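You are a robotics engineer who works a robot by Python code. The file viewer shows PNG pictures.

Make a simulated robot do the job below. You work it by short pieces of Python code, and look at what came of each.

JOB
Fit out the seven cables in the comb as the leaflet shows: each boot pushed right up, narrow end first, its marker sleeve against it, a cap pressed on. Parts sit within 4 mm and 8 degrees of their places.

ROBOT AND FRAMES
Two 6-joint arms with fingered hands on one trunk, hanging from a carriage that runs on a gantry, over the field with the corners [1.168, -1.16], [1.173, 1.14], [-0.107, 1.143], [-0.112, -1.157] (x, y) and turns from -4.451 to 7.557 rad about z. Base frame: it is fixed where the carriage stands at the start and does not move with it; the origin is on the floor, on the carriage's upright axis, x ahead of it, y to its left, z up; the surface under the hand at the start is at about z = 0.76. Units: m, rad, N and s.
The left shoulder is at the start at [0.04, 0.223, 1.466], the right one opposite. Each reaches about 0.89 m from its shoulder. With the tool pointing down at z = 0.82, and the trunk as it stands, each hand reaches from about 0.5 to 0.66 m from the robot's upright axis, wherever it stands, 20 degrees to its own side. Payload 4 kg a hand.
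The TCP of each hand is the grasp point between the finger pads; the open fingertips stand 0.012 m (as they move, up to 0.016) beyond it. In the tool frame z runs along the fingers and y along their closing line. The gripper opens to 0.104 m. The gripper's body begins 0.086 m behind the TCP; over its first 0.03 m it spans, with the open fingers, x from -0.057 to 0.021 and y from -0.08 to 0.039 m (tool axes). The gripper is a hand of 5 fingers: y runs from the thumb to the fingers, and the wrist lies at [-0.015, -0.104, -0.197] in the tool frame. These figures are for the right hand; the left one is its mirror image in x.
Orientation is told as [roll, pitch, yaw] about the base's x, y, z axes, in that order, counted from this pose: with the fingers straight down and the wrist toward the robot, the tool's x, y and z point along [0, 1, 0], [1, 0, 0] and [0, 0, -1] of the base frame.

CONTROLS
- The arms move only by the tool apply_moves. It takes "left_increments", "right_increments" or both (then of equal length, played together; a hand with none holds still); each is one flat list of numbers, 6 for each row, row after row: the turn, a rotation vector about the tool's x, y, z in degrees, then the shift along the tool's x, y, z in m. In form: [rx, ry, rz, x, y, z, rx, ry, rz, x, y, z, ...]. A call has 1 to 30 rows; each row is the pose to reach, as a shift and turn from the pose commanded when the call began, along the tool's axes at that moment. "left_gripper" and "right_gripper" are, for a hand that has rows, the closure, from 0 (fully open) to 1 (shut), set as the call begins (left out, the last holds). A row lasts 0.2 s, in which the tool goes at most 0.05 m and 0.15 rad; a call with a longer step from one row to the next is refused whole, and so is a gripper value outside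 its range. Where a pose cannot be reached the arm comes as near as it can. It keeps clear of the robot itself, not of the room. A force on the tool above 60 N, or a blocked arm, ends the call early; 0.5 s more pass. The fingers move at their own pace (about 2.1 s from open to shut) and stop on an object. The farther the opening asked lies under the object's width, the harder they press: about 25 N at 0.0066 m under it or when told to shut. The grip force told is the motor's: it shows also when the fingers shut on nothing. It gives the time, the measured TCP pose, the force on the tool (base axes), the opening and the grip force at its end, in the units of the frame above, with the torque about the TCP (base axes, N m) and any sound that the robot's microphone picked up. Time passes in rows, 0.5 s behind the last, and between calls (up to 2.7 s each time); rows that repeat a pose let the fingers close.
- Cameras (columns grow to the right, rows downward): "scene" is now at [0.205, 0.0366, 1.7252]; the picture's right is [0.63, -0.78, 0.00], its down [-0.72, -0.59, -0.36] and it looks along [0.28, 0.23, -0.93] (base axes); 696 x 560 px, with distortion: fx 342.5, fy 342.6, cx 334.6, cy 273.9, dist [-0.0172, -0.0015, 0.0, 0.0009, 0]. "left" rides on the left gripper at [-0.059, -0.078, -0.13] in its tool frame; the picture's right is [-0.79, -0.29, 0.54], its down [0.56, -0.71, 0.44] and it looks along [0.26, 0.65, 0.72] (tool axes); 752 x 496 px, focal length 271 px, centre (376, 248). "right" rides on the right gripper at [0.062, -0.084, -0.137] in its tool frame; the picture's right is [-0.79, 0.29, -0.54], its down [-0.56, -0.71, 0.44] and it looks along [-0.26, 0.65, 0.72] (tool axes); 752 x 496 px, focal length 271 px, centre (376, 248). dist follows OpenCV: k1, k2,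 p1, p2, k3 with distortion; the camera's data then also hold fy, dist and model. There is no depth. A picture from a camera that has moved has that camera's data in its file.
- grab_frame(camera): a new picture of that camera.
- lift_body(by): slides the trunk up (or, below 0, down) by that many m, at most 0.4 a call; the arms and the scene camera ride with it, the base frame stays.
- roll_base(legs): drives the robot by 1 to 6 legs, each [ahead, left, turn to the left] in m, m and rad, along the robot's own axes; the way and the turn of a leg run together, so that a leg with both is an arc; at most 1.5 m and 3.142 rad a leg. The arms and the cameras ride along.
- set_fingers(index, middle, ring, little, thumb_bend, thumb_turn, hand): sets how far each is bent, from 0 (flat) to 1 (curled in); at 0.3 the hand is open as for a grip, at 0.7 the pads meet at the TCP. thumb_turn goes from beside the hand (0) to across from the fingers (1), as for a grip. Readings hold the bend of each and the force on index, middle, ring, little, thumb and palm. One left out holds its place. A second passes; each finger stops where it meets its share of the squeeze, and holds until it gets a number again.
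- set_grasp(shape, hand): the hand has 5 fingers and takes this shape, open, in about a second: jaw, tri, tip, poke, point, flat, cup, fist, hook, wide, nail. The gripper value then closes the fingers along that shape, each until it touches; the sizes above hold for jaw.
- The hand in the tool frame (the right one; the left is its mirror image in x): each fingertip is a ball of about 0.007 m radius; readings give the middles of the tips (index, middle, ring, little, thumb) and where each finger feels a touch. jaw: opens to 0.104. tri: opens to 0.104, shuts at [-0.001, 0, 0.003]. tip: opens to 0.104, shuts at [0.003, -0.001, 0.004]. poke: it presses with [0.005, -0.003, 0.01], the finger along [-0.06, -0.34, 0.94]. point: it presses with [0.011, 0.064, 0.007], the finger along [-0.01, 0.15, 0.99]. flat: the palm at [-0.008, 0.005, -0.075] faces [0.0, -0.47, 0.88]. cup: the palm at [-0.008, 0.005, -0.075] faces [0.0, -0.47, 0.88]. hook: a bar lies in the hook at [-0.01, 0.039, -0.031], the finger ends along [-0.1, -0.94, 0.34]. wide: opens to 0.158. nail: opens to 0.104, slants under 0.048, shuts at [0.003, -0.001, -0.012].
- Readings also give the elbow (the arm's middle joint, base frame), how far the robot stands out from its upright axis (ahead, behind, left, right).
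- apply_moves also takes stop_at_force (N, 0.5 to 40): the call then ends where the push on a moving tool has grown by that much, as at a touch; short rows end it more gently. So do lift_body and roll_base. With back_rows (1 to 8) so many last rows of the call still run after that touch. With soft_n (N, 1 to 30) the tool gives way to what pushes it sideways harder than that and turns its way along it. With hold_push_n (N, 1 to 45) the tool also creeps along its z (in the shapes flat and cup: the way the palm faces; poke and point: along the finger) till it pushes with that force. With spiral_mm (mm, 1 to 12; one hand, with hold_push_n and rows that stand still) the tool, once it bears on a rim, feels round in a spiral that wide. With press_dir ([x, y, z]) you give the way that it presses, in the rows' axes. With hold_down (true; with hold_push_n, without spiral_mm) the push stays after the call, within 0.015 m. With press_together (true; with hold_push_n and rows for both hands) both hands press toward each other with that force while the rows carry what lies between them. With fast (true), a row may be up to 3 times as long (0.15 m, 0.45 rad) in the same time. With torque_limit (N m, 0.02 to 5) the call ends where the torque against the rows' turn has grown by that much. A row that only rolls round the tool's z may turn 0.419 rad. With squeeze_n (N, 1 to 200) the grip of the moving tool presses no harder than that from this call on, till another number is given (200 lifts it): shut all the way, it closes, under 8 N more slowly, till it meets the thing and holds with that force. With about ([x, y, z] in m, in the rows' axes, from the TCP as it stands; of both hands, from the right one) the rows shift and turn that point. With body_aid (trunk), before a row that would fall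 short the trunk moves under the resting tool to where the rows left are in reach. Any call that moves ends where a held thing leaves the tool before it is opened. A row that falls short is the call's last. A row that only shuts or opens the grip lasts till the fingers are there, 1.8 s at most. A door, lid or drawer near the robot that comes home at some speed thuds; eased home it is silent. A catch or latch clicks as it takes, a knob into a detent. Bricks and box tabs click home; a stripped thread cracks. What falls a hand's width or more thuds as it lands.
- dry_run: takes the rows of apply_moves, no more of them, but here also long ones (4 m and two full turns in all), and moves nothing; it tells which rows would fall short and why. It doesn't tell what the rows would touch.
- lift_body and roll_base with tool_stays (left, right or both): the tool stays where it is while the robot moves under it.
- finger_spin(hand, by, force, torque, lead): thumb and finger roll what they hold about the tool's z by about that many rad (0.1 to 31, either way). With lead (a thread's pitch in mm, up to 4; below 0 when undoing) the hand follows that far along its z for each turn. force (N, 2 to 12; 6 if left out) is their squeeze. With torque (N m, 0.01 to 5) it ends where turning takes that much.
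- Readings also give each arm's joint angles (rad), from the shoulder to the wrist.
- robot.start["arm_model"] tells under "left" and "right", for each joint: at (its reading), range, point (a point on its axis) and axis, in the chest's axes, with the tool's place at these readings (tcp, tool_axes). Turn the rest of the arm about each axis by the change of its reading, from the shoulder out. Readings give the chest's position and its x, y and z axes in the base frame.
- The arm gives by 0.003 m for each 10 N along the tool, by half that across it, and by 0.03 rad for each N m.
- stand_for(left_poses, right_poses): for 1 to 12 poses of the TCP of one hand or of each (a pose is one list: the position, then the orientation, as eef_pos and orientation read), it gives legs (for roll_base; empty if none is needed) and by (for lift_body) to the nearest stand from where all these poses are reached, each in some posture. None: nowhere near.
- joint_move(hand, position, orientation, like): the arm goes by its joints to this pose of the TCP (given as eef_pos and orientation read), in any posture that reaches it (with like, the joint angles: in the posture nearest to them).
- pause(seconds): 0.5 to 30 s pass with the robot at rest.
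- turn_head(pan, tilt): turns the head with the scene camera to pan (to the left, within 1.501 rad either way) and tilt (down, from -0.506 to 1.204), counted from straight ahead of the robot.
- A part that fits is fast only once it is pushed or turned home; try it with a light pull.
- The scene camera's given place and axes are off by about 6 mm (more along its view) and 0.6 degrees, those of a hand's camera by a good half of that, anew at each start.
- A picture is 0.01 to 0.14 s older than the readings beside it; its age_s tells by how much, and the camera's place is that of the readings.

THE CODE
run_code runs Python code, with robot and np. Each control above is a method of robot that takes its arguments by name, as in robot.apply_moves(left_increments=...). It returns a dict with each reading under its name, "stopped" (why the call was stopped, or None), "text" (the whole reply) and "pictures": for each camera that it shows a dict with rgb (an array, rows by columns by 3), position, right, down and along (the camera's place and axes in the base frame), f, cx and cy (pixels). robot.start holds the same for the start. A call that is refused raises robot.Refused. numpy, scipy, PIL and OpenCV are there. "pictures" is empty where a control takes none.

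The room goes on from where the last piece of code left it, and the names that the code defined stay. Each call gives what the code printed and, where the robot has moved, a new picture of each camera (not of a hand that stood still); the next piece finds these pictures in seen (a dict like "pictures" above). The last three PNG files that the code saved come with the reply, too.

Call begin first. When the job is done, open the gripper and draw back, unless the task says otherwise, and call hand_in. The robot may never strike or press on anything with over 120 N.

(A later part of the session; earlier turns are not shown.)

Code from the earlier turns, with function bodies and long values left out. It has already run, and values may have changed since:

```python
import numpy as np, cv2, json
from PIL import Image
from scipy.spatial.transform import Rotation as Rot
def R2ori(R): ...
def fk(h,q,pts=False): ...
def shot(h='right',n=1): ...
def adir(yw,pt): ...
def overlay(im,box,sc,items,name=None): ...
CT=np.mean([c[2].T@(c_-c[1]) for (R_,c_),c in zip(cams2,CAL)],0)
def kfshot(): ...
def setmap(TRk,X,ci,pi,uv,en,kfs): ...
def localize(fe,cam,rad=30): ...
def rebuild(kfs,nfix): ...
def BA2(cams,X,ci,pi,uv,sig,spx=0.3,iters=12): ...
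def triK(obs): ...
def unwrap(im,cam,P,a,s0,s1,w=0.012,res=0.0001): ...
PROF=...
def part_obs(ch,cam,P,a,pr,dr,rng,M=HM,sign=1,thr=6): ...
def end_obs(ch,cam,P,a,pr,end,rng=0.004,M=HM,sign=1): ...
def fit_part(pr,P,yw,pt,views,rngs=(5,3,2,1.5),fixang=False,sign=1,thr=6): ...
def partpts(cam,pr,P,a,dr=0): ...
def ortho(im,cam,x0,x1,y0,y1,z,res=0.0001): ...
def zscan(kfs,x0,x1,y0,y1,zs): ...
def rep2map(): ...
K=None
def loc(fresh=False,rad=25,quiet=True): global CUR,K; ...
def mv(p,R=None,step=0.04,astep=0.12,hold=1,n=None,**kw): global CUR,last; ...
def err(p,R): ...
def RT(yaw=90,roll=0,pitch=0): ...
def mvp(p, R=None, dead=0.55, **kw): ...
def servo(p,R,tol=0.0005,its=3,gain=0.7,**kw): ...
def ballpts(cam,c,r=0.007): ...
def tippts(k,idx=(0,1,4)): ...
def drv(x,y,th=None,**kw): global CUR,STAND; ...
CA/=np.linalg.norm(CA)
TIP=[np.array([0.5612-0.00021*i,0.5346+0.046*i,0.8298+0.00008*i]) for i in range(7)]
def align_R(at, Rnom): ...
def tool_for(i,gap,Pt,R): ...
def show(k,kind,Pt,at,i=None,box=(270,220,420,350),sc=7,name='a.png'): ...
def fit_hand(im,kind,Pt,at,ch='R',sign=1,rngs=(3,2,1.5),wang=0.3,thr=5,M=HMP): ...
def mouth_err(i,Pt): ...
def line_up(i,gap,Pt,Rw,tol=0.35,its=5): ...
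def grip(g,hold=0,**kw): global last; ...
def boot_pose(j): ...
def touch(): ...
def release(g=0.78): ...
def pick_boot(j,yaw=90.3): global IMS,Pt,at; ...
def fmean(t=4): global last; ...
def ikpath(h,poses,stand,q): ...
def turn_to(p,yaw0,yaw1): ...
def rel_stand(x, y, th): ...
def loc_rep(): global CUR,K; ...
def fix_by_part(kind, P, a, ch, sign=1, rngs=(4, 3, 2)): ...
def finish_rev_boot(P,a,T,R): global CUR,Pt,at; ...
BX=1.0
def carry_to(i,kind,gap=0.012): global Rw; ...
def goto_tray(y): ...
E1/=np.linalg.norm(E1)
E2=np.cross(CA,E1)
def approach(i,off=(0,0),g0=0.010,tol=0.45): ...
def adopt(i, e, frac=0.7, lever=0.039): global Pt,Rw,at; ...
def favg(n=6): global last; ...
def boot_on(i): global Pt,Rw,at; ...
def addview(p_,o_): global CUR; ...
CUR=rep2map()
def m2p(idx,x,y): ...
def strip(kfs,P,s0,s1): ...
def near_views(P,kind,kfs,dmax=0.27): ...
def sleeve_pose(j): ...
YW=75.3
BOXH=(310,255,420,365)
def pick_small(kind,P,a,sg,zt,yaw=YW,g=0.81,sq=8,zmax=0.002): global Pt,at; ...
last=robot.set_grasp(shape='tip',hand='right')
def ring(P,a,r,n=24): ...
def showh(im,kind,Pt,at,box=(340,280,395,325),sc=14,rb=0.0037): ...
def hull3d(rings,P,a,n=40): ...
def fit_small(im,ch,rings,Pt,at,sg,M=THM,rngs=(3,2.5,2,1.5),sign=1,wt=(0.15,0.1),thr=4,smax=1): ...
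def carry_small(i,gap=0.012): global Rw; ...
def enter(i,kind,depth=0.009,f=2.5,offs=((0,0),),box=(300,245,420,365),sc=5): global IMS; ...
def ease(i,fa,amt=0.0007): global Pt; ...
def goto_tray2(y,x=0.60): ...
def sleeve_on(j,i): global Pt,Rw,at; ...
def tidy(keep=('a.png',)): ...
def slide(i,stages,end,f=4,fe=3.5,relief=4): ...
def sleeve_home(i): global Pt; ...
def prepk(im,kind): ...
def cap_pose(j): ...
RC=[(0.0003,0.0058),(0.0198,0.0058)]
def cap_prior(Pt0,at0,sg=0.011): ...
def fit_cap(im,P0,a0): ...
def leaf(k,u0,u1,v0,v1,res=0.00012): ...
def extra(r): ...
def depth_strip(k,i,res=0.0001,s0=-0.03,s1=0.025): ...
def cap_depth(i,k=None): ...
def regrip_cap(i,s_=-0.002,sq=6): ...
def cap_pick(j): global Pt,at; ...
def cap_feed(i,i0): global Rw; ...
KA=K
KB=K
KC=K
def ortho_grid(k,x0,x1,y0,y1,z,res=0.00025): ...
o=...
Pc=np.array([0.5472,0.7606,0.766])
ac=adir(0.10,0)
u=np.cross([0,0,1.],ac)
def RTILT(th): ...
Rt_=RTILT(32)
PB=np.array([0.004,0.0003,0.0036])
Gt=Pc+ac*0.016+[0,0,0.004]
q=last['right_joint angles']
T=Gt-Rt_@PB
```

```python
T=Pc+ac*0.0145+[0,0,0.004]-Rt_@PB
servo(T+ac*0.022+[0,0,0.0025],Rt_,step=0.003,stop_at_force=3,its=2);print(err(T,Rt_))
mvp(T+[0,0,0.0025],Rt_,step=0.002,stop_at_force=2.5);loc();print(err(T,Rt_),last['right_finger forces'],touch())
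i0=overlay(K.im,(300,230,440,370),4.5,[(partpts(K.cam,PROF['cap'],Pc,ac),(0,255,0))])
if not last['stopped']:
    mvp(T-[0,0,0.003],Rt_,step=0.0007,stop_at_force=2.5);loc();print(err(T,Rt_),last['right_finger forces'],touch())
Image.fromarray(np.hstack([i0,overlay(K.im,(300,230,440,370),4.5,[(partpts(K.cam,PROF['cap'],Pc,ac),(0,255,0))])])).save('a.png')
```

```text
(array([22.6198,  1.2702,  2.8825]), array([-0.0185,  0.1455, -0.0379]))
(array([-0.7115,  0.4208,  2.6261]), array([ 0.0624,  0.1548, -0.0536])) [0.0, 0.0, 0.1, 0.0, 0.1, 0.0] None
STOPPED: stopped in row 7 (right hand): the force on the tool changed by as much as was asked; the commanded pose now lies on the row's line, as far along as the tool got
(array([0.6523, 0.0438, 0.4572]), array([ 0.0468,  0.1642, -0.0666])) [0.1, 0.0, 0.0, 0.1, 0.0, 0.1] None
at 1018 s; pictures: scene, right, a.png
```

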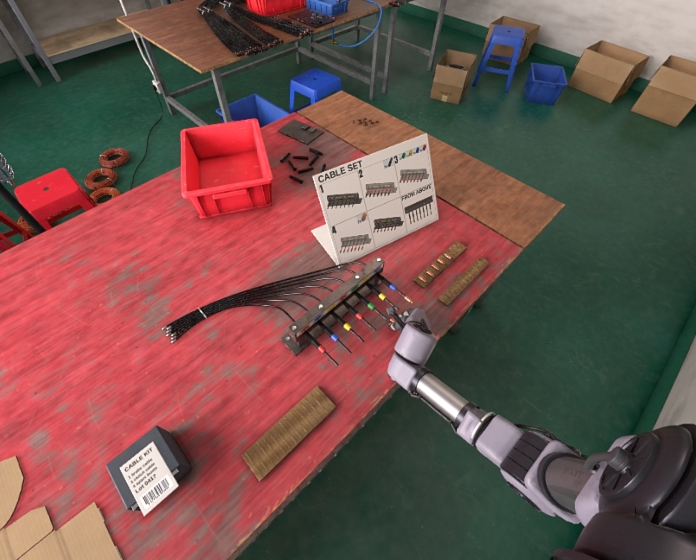

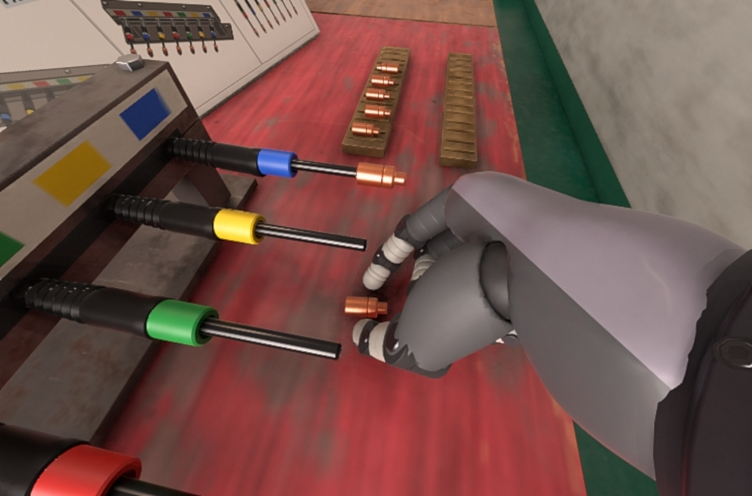

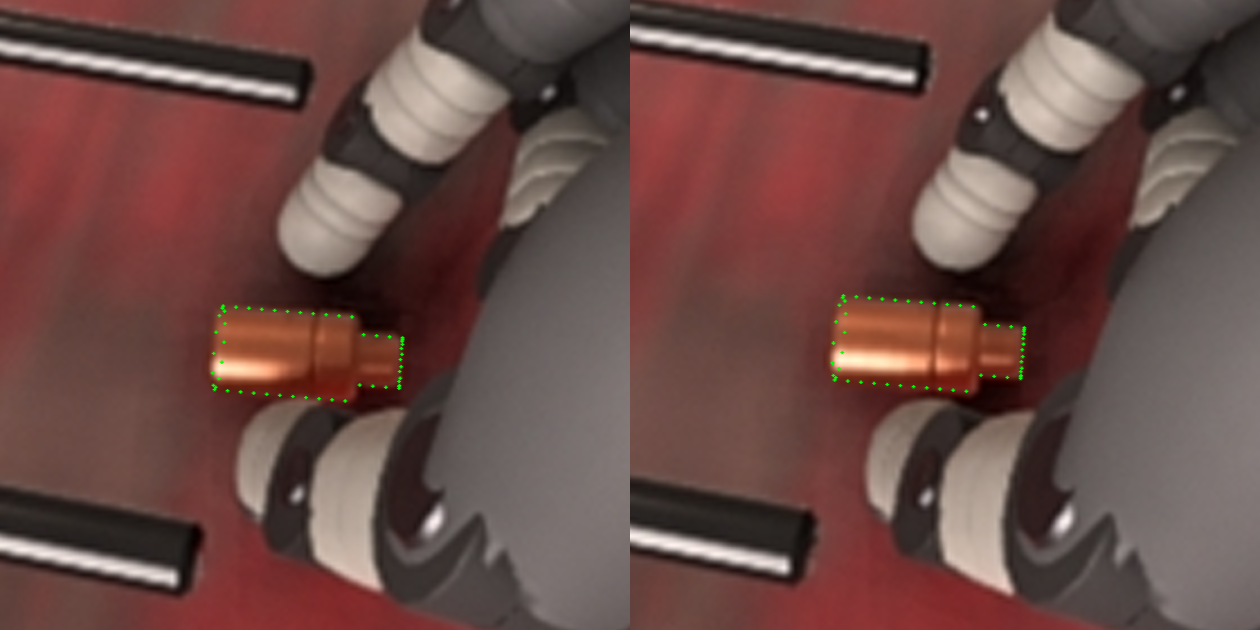

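```python
mvp(T-ac*0.001-[0,0,0.0012],Rt_,step=0.0007,stop_at_force=4);loc();print(err(T,Rt_),last['right_ft_force'],last['right_finger forces'],touch())
r=grip(1.0,hold=6,squeeze_n=5);loc();print(r['right_gripper_width'],r['right_finger forces'],touch(),r.get('right_mean force'))
i0=overlay(K.im,(300,230,440,370),4,[(partpts(K.cam,PROF['cap'],Pc,ac),(0,255,0))])
Pt=CUR[1].T@(Pc-CUR[0]);at=CUR[1].T@ac
mv(CUR[0]+ac*0.012+[0,0,0.002],step=0.002,stop_at_force=5);loc();print(last['right_gripper_width'],last['right_finger forces'],touch())
Image.fromarray(np.hstack([i0,show(K,'cap',Pt,at,box=(300,230,440,370),sc=4,name=None)])).save('a.png')
```

```text
STOPPED: stopped in row 5 (right hand): the force on the tool changed by as much as was asked; the commanded pose now lies on the row's line, as far along as the tool got
(array([-0.5941,  0.946 ,  0.3421]), array([ 0.1042,  0.1596, -0.056 ])) [0.2, -0.2, 1.3] [1.0, 0.0, 0.0, 0.1, 0.1, 0.0] [[0.0033, 0.018, 0.0117], None, None, None, None]
0.0016 [3.9, 0.0, 0.1, 0.1, 4.2, 0.1] [[0.0041, 0.0041, 0.0066], None, None, None, [0.0, -0.0065, 0.0046]] [0.09, -0.09, 1.73]
0.0045 [2.8, 0.0, 0.0, 0.0, 2.7, 0.0] [[0.0036, 0.0046, 0.0054], None, None, None, [0.0, -0.0065, 0.0062]]
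at 1024 s; pictures: scene, right, a.png
```

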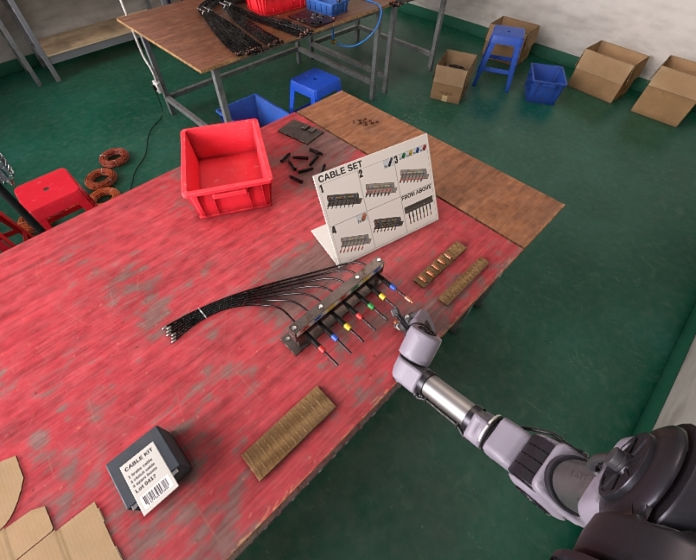

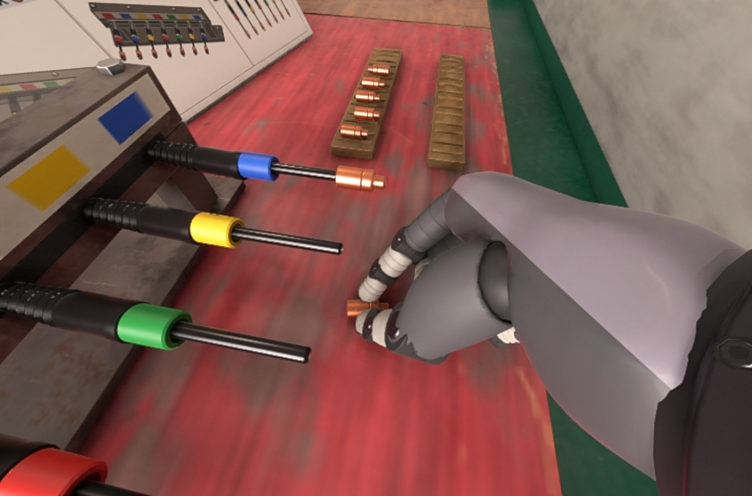

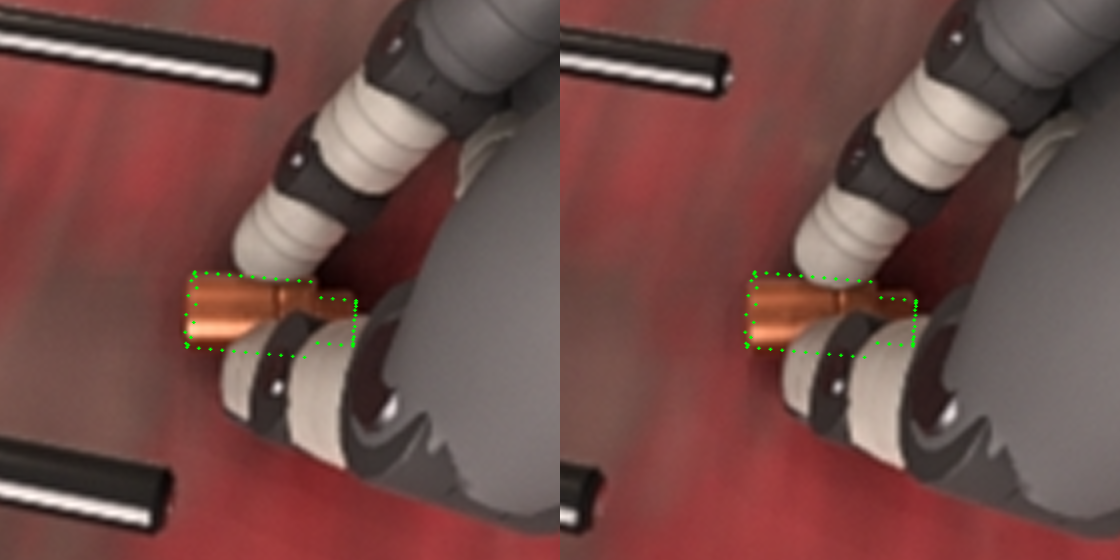

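```python
mv(CUR[0]+ac*0.040-[0,0,0.0006],step=0.003,stop_at_force=5);loc();print(last['right_gripper_width'],last['right_finger forces'],touch())
i0=show(K,'cap',Pt,at,box=(300,230,440,370),sc=4,name=None)
mv(CUR[0]-[0,0,0.0025],step=0.0005,stop_at_force=2.5);loc();print(CUR[0]+CUR[1]@Pt)
grip(0.80,hold=3);mv(CUR[0]+[0.004,0,0.012],step=0.003);mv(CUR[0]+[0.02,0,0.03],step=0.01);loc();KA=K
mv([0.645,0.76,0.83],RT(85),astep=0.08);loc();KB=K
Image.fromarray(np.hstack([i0[:520]]+[ortho_grid(k,0.56,0.66,0.70,0.83,0.766)[:520] for k in(KA,KB)])).save('a.png')
```

```text
0.0037 [3.7, 0.0, 0.0, 0.0, 3.8, 0.0] [[0.0031, 0.0027, 0.0055], None, None, None, [0.0005, -0.0056, 0.0068]]
STOPPED: stopped in row 3 (right hand): the force on the tool changed by as much as was asked; the commanded pose now lies on the row's line, as far along as the tool got
[0.5987 0.7654 0.7688]
at 1035 s; pictures: scene, right, a.png
```

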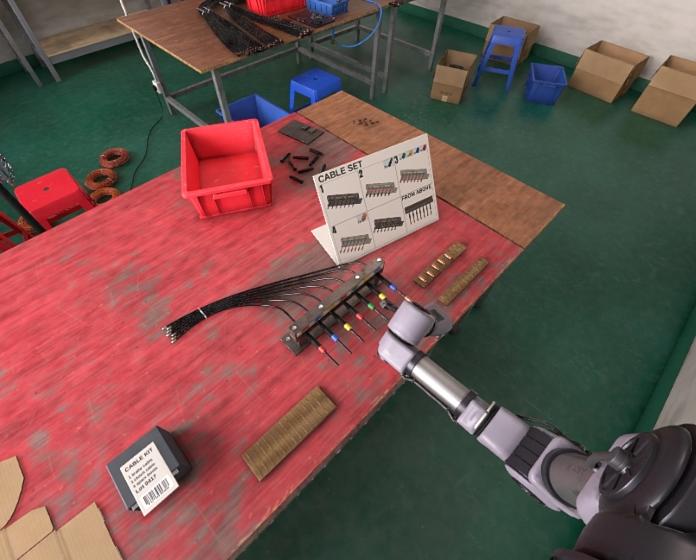

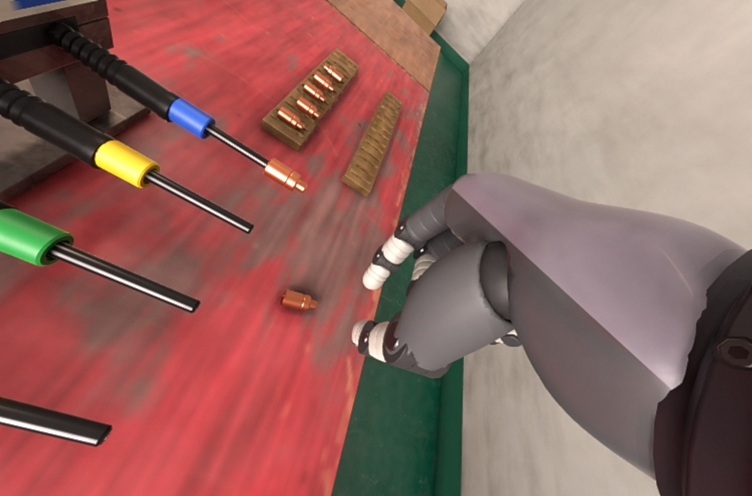

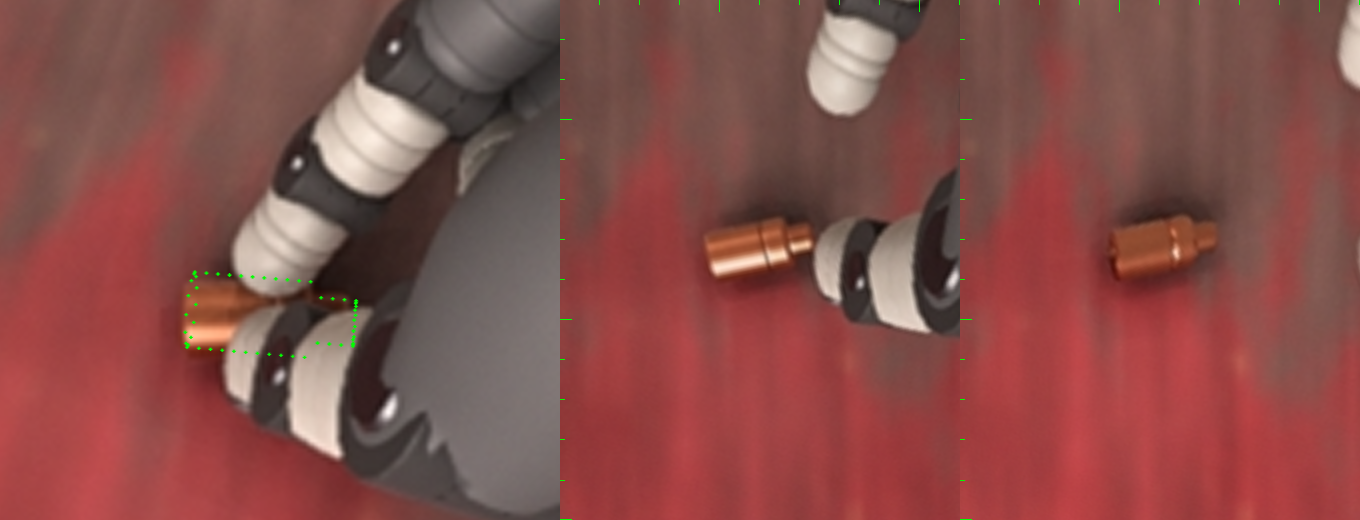

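```python
Pc=np.array([0.5978,0.7663,0.766]);ac=adir(np.radians(10.5),0)
last=robot.set_grasp(shape='nail',hand='right');ims=[]
for g in (0.6,0.72,0.79,0.86,0.93):
    r=grip(g,hold=5);print(g,r['right_gripper_width'],r['right_fingertips'][0],r['right_fingertips'][4],r['right_bend'])
    ims.append(overlay(shot()['rgb'],(330,210,470,380),2.4,[]))
Image.fromarray(np.hstack(ims)).save('a.png')
```

```text
0.6 0.0397 [0.0082, 0.0272, -0.0121] [0.0003, -0.0292, -0.0127] [0.64, 0.93, 0.95, 0.96, 0.42, 1.0]
0.72 0.0293 [0.0077, 0.0213, -0.0121] [0.0014, -0.0228, -0.0136] [0.7, 0.93, 0.95, 0.96, 0.5, 1.0]
0.79 0.0214 [0.0074, 0.0172, -0.0119] [0.0015, -0.0192, -0.0129] [0.72, 0.93, 0.95, 0.96, 0.5, 1.0]
0.86 0.0149 [0.0071, 0.0122, -0.0118] [0.0009, -0.015, -0.0134] [0.73, 0.93, 0.95, 0.96, 0.5, 1.0]
0.93 0.0079 [0.0068, 0.0094, -0.0122] [0.0009, -0.0116, -0.0129] [0.74, 0.93, 0.95, 0.96, 0.51, 1.0]
at 1045 s; pictures: scene, right, a.png
```

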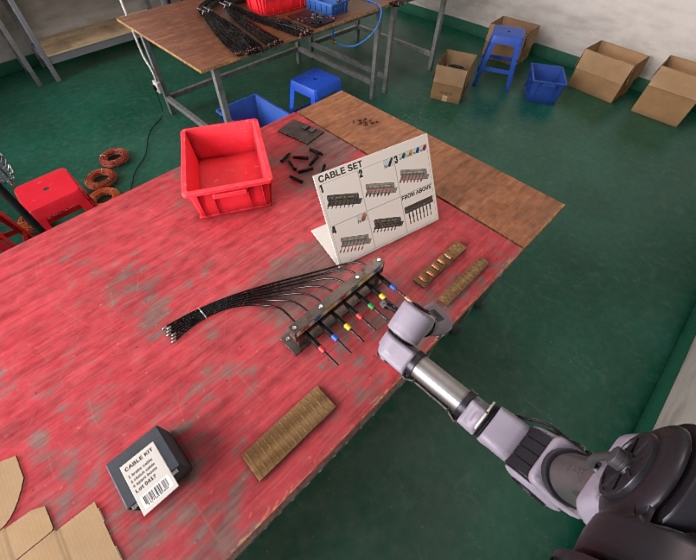

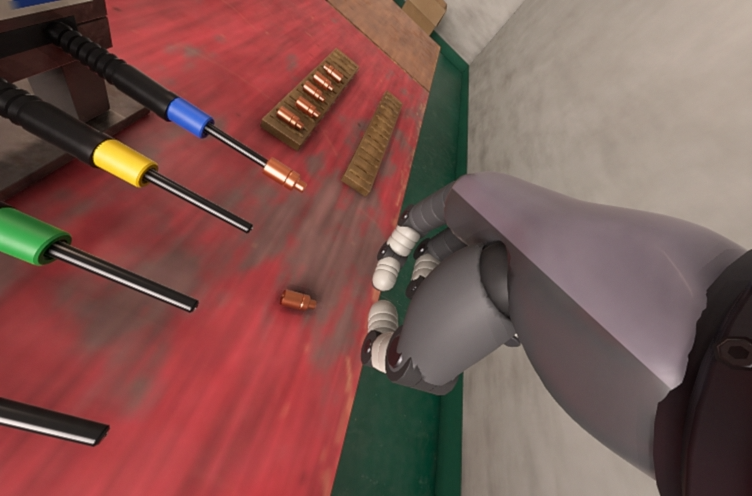

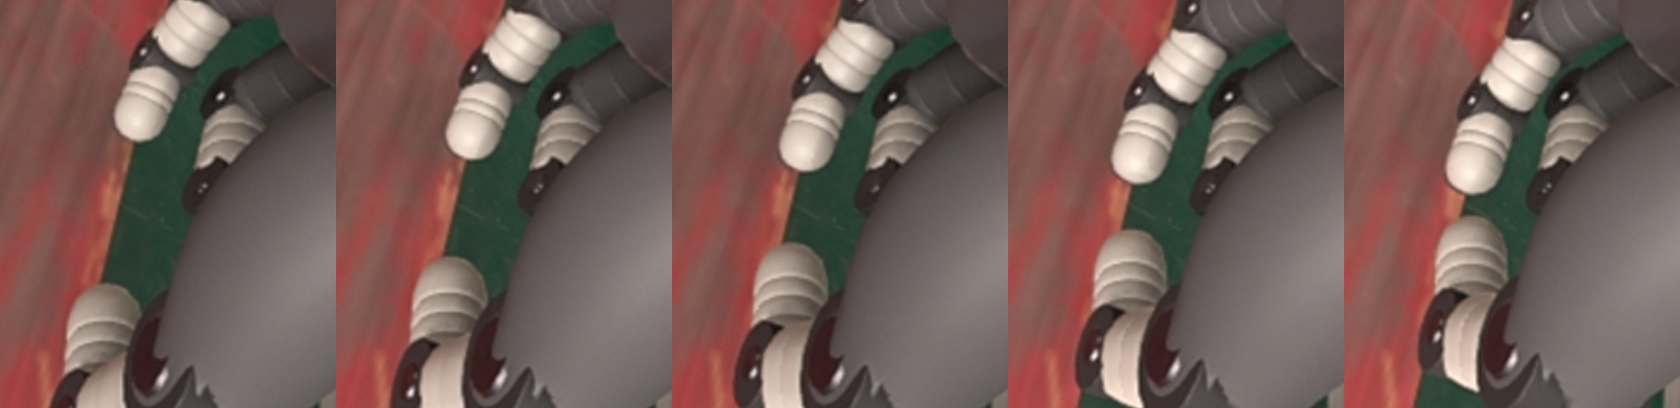

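```python
last=robot.set_grasp(shape='tip',hand='right');grip(0.82,hold=3)
def tavg(n=6):
    global last
    T_=[];W=[]
    for _ in range(n):
        last=robot.pause(seconds=0.5);t_=touch();W.append(last['right_gripper_width'])
        if t_ and t_[0] and t_[4]: T_.append(t_[0]+t_[4])
    return np.round(np.mean(T_,0)*1e3,1) if T_ else None,round(np.mean(W)*1e3,1),last['right_finger forces'],np.array(last['right_fingertips'])[[0,4]].ravel()*1e3
R=RT(YW+10.2-2);G=Pc+ac*0.011;T=G-R@np.array([0.004,0,0]);T[2]=0.7735
loc();mv([T[0]+0.01,T[1],0.80],R,step=0.01,stop_at_force=3);loc()
print(servo([T[0],T[1],0.783],R,step=0.005,stop_at_force=3))
mvp(T-[0,0,0.002],R,step=0.001,stop_at_force=3);loc();print('down',CUR[0][2],err(T,R)[0],last['right_finger forces'],touch())
i0=overlay(K.im,BOXH,4,[(partpts(K.cam,PROF['cap'],Pc,ac),(0,255,0))])
r=grip(1.0,hold=8,squeeze_n=2);print(tavg(),favg(3))
for k_ in range(3):
    mv(CUR[0]-[0,0,0.001],n=2,hold=1);loc();print(round(CUR[0][2],4),tavg(4),favg(2))
i1=overlay(K.im,BOXH,4,[(partpts(K.cam,PROF['cap'],Pc,ac),(0,255,0))])
Image.fromarray(np.hstack([i0,i1])).save('a.png')
```

```text
(array([ 0.634 ,  1.0583, -1.0642]), array([ 0.4492, -0.2985, -0.0615]))
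down 0.7737561853561257 [-0.0292 -0.7626  0.2562] [0.0, 0.0, 0.1, 0.1, 2.7, 0.1] [None, None, None, None, [0.003, -0.0204, 0.0119]]
(array([  5.1,   5. ,   5.3,   2.9, -11.9,   8.8]), np.float64(8.2), [2.0, 0.1, 0.1, 0.0, 4.4, 0.0], array([  6.2,  10.1,   4.2,  -0.1, -13.1,   3.1])) [-0.5667 -1.3667  2.5667]
0.7731 (array([  3.9,   4.9,   5. ,   2.2, -13. ,   9.9]), np.float64(8.4), [1.8, 0.1, 0.0, 0.1, 7.0, 0.1], array([  6.2,  10.1,   4.2,  -0.4, -11.9,   2.9])) [-0.05 -1.2   5.15]
0.773 (array([  4.8,   4.8,   5.1,   2.2, -14.1,  10. ]), np.float64(8.5), [2.3, 0.0, 0.0, 0.1, 8.8, 0.0], array([  6.2,  10.1,   4.2,  -0.4, -11.9,   2.9])) [ 0.65 -1.45  7.25]
0.7731 (array([  5.3,   5.2,   4.9,   1.9, -14.1,  11.2]), np.float64(8.9), [2.0, 0.0, 0.0, 0.1, 11.1, 0.0], array([  6.2,  10.1,   4.2,  -0.4, -11.9,   2.9])) [ 0.4 -1.8 10. ]
at 1074 s; pictures: scene, right, a.png
```

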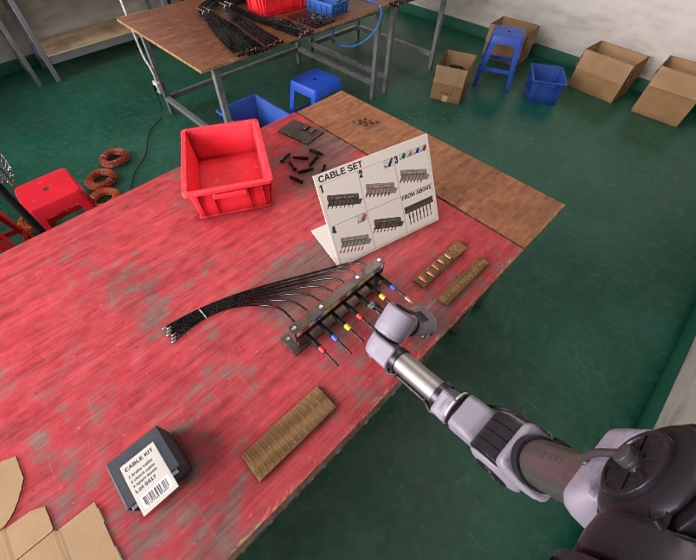

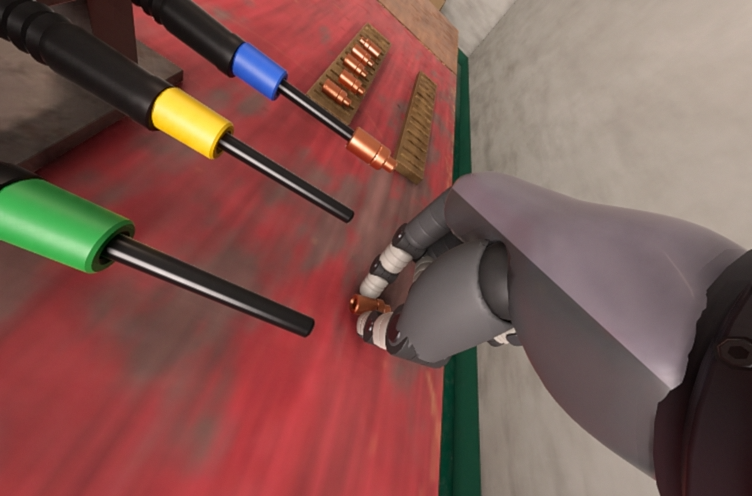

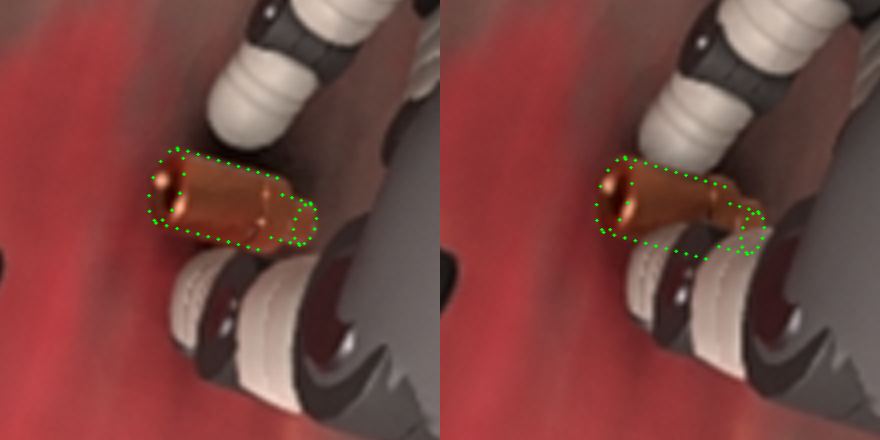

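```python
mv(CUR[0]+[0,0,0.002],n=2,hold=0);loc();print(CUR[0][2],favg(2))
Pt=CUR[1].T@(Pc-CUR[0]);at=CUR[1].T@ac;print(Pt,at)
r=grip(1.0,hold=5,squeeze_n=6);print(tavg(3))
mv(CUR[0]+[0,0,0.004],step=0.001);loc();print(CUR[0][2]);ims=[]
for _ in range(3):
    print(tavg(6));ims.append(showh(shot(n=2)['rgb'],'cap',Pt,at,box=(340,280,400,325),sc=8));last=robot.pause(seconds=6)
Image.fromarray(np.hstack(ims)).save('a.png')
```

```text
0.772997475406314 [ 0.1  -0.5   4.65]
[ 0.0138 -0.0026  0.007 ] [-0.9558  0.294   0.0018]
(array([  5. ,   3.9,   5. ,   2.2, -11.5,   8.1]), np.float64(7.3), [5.2, 0.1, 0.0, 0.0, 10.0, 0.0], array([  5.3,   8.7,   4. ,   0.3, -11.8,   3.2]))
0.774515073824953
(array([ 4.9,  4.7,  5. ,  1.2, -6.2,  4.5]), np.float64(7.2), [5.0, 0.0, 0.1, 0.0, 5.0, 0.0], array([  5.3,   8.7,   4. ,   0.4, -11.8,   3.3]))
(array([ 4.6,  4.7,  5.3,  1.6, -6.1,  4.9]), np.float64(7.7), [5.3, 0.0, 0.0, 0.0, 5.0, 0.0], array([  5.3,   8.7,   4. ,   0.2, -11.6,   3.1]))
(array([ 4.4,  3.7,  5.3,  1.5, -7.3,  5.6]), np.float64(5.6), [5.0, 0.0, 0.1, 0.0, 4.6, 0.0], array([  6.1,   8.2,   4.4,  -0.3, -12.1,   3. ]))
at 1107 s; pictures: scene, right, a.png
```

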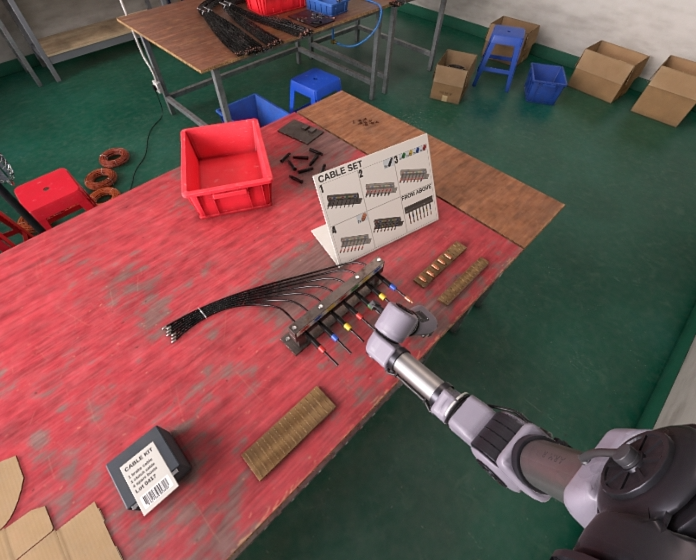

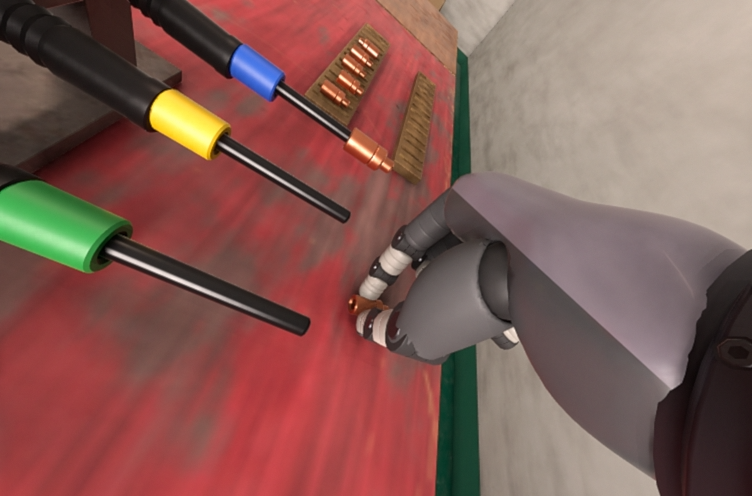

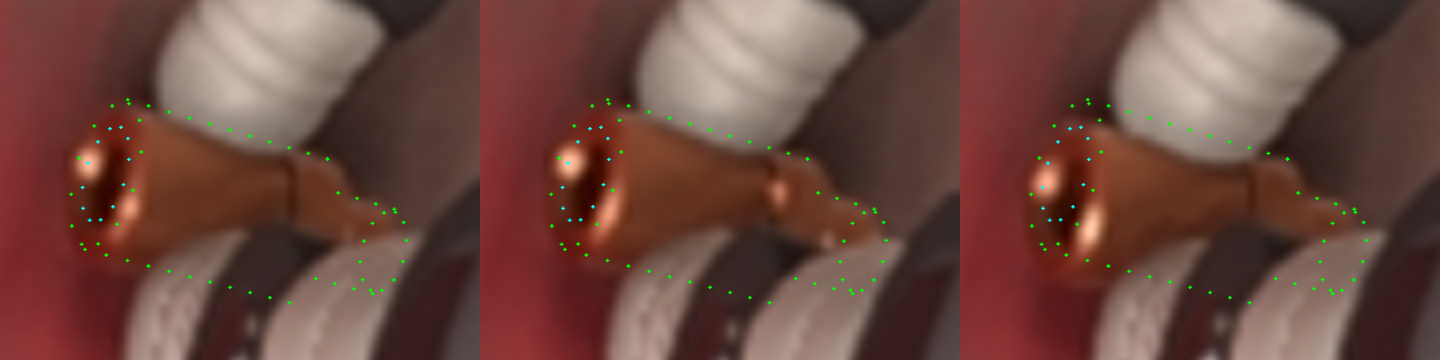

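```python
mv(CUR[0]-[0,0,0.001],hold=0);grip(0.82,hold=3);mv(CUR[0]+[0.003,0,0.015],step=0.003)
mv([0.63,0.77,0.83],RT(85),step=0.015);loc();KA=K
bx,by,_=last['robot x, y, heading'];mv([0.63,0.77,0.87]);drv(BX,0.36);loc()
mv([0.64,0.93,0.84],RT(90),step=0.02);loc();KB=K
mv([0.65,0.96,0.83],RT(100),step=0.02);loc();KC=K
Image.fromarray(np.hstack([ortho_grid(KA,0.585,0.635,0.74,0.79,0.766,0.0001)]+[ortho_grid(k,0.59,0.64,0.905,0.955,0.7705,0.0001)[:500] for k in(KB,KC)])).save('a.png')
```

```text
Traceback (most recent call last):
  File "code96", line 7, in <module>
    Image.fromarray(np.hstack([ortho_grid(KA,0.585,0.635,0.74,0.79,0.766,0.0001)]+[ortho_grid(k,0.59,0.64,0.905,0.955,0.7705,0.0001)[:500] for k in(KB,KC)])).save('a.png')
                    ~~~~~~~~~^^^^^^^^^^^^^^^^^^^^^^^^^^^^^^^^^^^^^^^^^^^^^^^^^^^^^^^^^^^^^^^^^^^^^^^^^^^^^^^^^^^^^^^^^^^^^^^^^^^^^^^^^^^^^^^^^^^^^^^^^^^^^^^
ValueError: all the input array dimensions except for the concatenation axis must match exactly, but along dimension 0, the array at index 0 has size 501 and the array at index 1 has size 500
at 1117 s; pictures: scene, right, left
```

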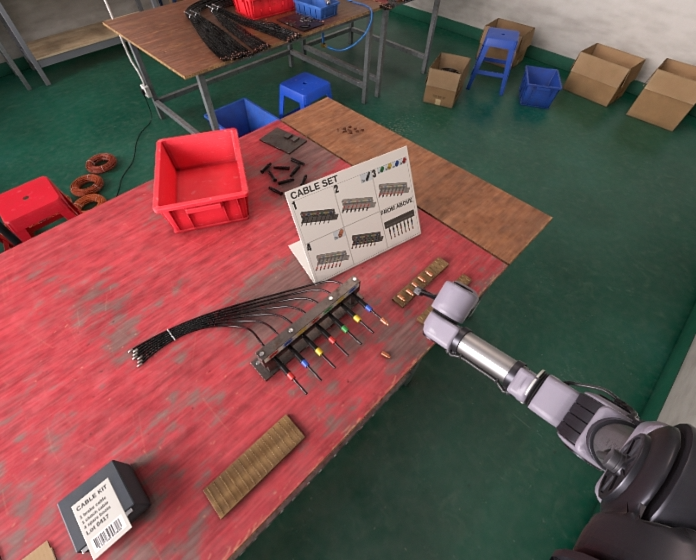

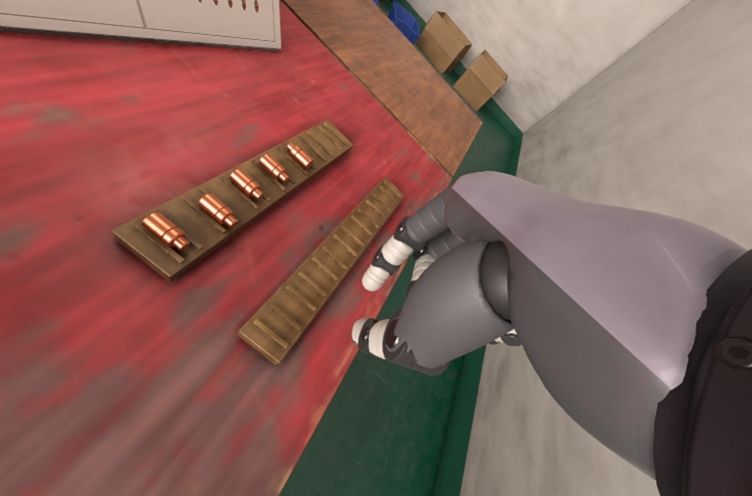

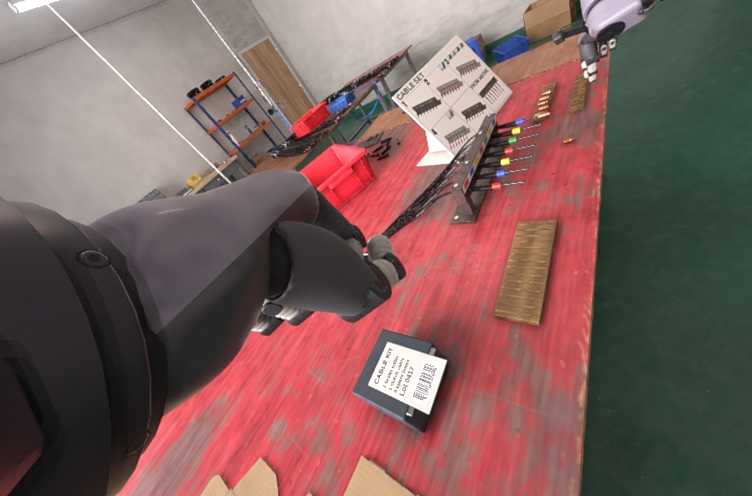

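```python
Image.fromarray(np.hstack([ortho_grid(KA,0.585,0.635,0.74,0.79,0.766,0.0001)[:500]]+[np.clip(ortho_grid(k,0.59,0.64,0.905,0.955,0.7705,0.0001)[:500]*1.4,0,255).astype(np.uint8) for k in(KB,KC)])).save('a.png')
```

```text
at 1117 s; pictures: a.png
```

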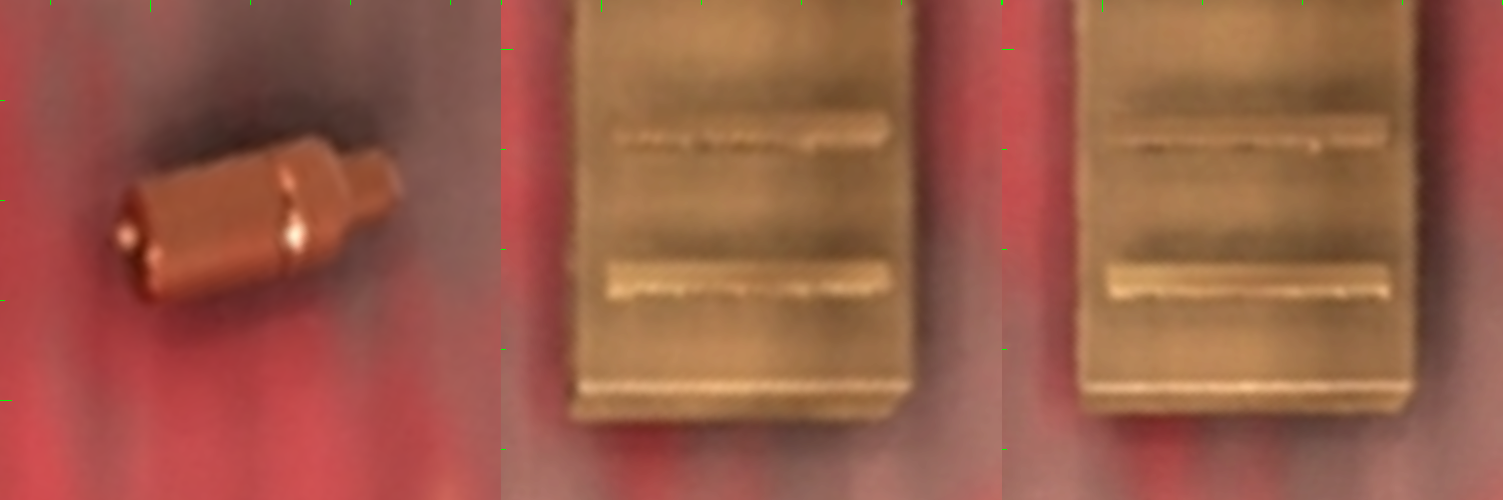

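```python
import inspect
print(PROF['cap'],RC,BOXH,CA,E1,E2,TIP,CT)
loc();print(CUR[0],K.n);Image.fromarray(K.im).resize((1504,992)).save('a.png')
```

```text
{'L': 0.026, 's': array([0.002, 0.003, 0.004, 0.005, 0.006, 0.007, 0.008, 0.009, 0.01 , 0.011, 0.012, 0.013, 0.014, 0.015, 0.016, 0.017, 0.018]), 'r': <function <lambda> at 0x7f06981f3060>, 're': (0.0056, 0.0033)} [(0.0003, 0.0058), (0.0198, 0.0058)] (310, 255, 420, 365) [ 1.      0.0046 -0.0003] [-0.0046  1.      0.    ] [0.0003 0.     1.    ] [array([0.5612, 0.5346, 0.8298]), array([0.561 , 0.5806, 0.8299]), array([0.5608, 0.6266, 0.83  ]), array([0.5606, 0.6726, 0.83  ]), array([0.5604, 0.7186, 0.8301]), array([0.5602, 0.7646, 0.8302]), array([0.5599, 0.8106, 0.8303])] [ 0.0631 -0.0825 -0.1349]
[0.6498 0.9597 0.8309] 190
at 1117 s; pictures: a.png
```

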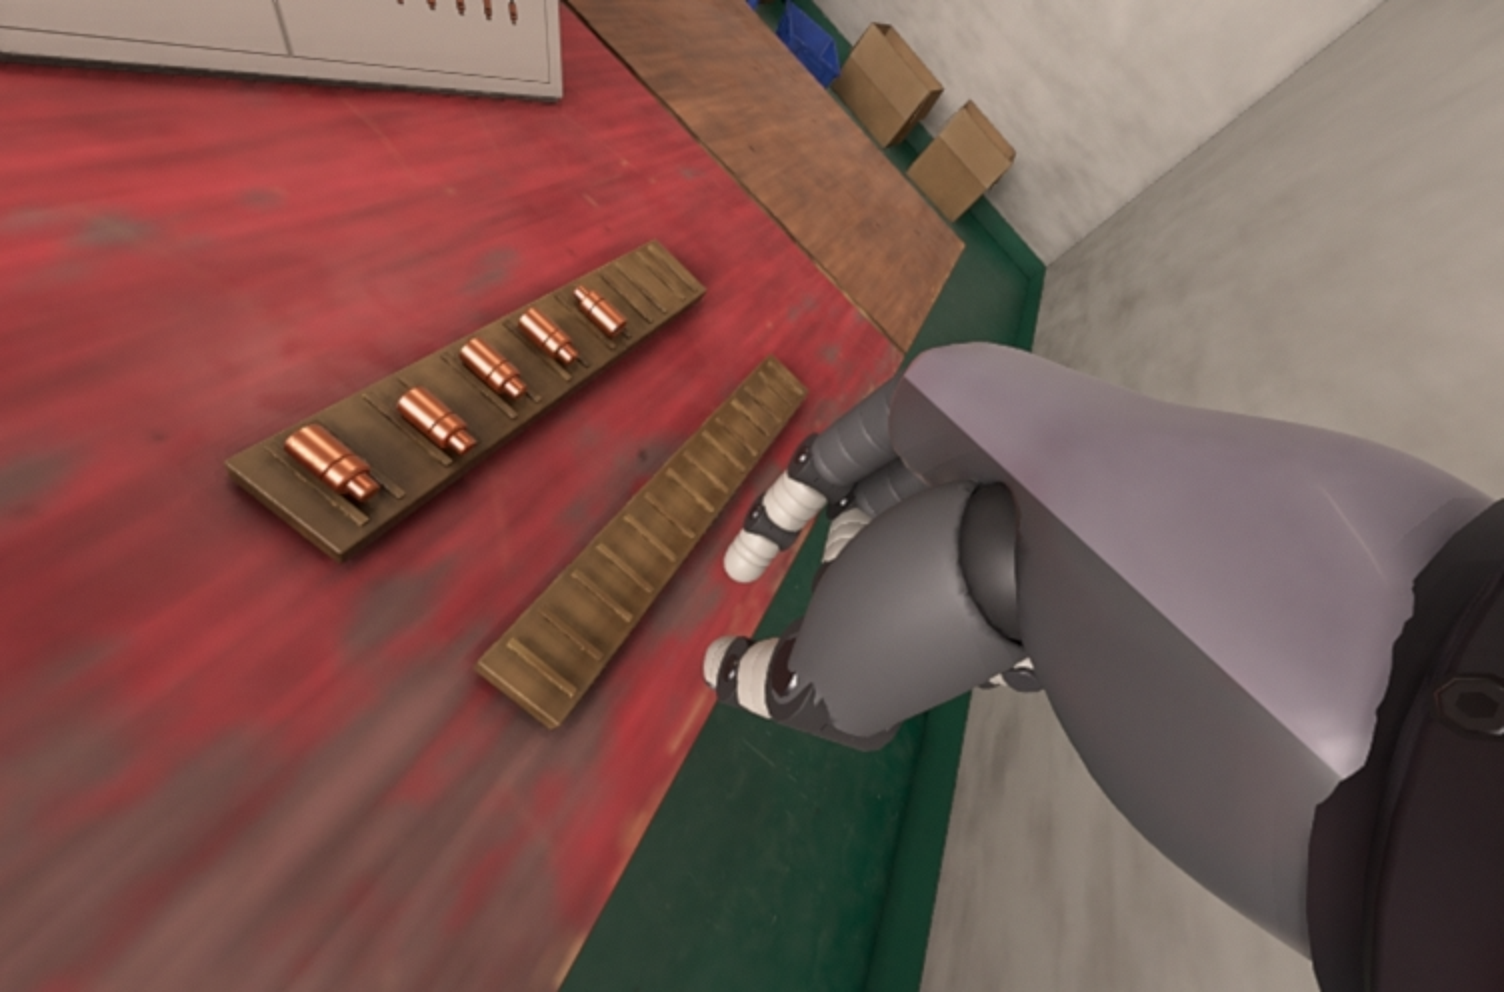

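```python
def RS(th=13,yaw=YW): return Rot.from_rotvec([np.radians(th),0,0]).as_matrix()@RT(yaw)
SEAT=np.array([0.614,0.9200,0.7764]);GC=np.array([0.004,-0.0002,0.0042]);GS=np.array([0.004,-0.0005,0.0073])
mv([0.62,0.86,0.87],RT(YW),step=0.03,right_gripper=0.87)
drv(BX,0.47);loc();print(CUR[0],K.n)
R=RS();T=SEAT-R@GC;print(T)
mv(T+[0,0,0.03],R,step=0.03);loc();print(err(T+[0,0,0.03],R),K.n)
print(servo(T+[0,0,0.008],R,step=0.01,tol=0.0006),K.n)
mvp(T-[0,0,0.004],R,step=0.001,stop_at_force=2.0);loc();print(err(T,R),touch(),last['right_finger forces'],last['right_ft_force'],last['right_gripper_width'],last['right_fingertips'])
overlay(K.im,(290,235,440,375),6,[(partpts(K.cam,PROF['cap'],SEAT-CA*0.011,CA),(0,255,0))],'a.png')
mv(CUR[0]+[0,0,0.012],step=0.004);tidy()
```

```text
[0.6234 0.9673 0.8706] 238
[0.6179 0.9183 0.7803]
(array([ 0.4632,  2.7873, -0.4049]), array([ 0.208 ,  0.0678, -0.2016])) 159
(array([-0.1577, -0.559 , -0.0341]), array([ 0.201 , -0.0326, -0.155 ])) 103
STOPPED: stopped in row 13 (right hand): the force on the tool changed by as much as was asked; the commanded pose now lies on the row's line, as far along as the tool got
(array([ 0.0213, -0.6397, -0.824 ]), array([ 0.1941,  0.0253, -0.1973])) [[0.0049, 0.0144, 0.0116], None, None, None, None] [1.0, 0.0, 0.0, 0.0, 0.0, 0.0] [0.1, 0.9, -0.6] 0.0143 [[0.0067, 0.0131, 0.0036], [-0.0091, -0.0033, -0.0466], [-0.0262, -0.008, -0.055], [-0.0412, -0.0104, -0.0619], [0.0004, -0.0145, 0.0031]]
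at 1127 s; pictures: scene, right, left, a.png
```

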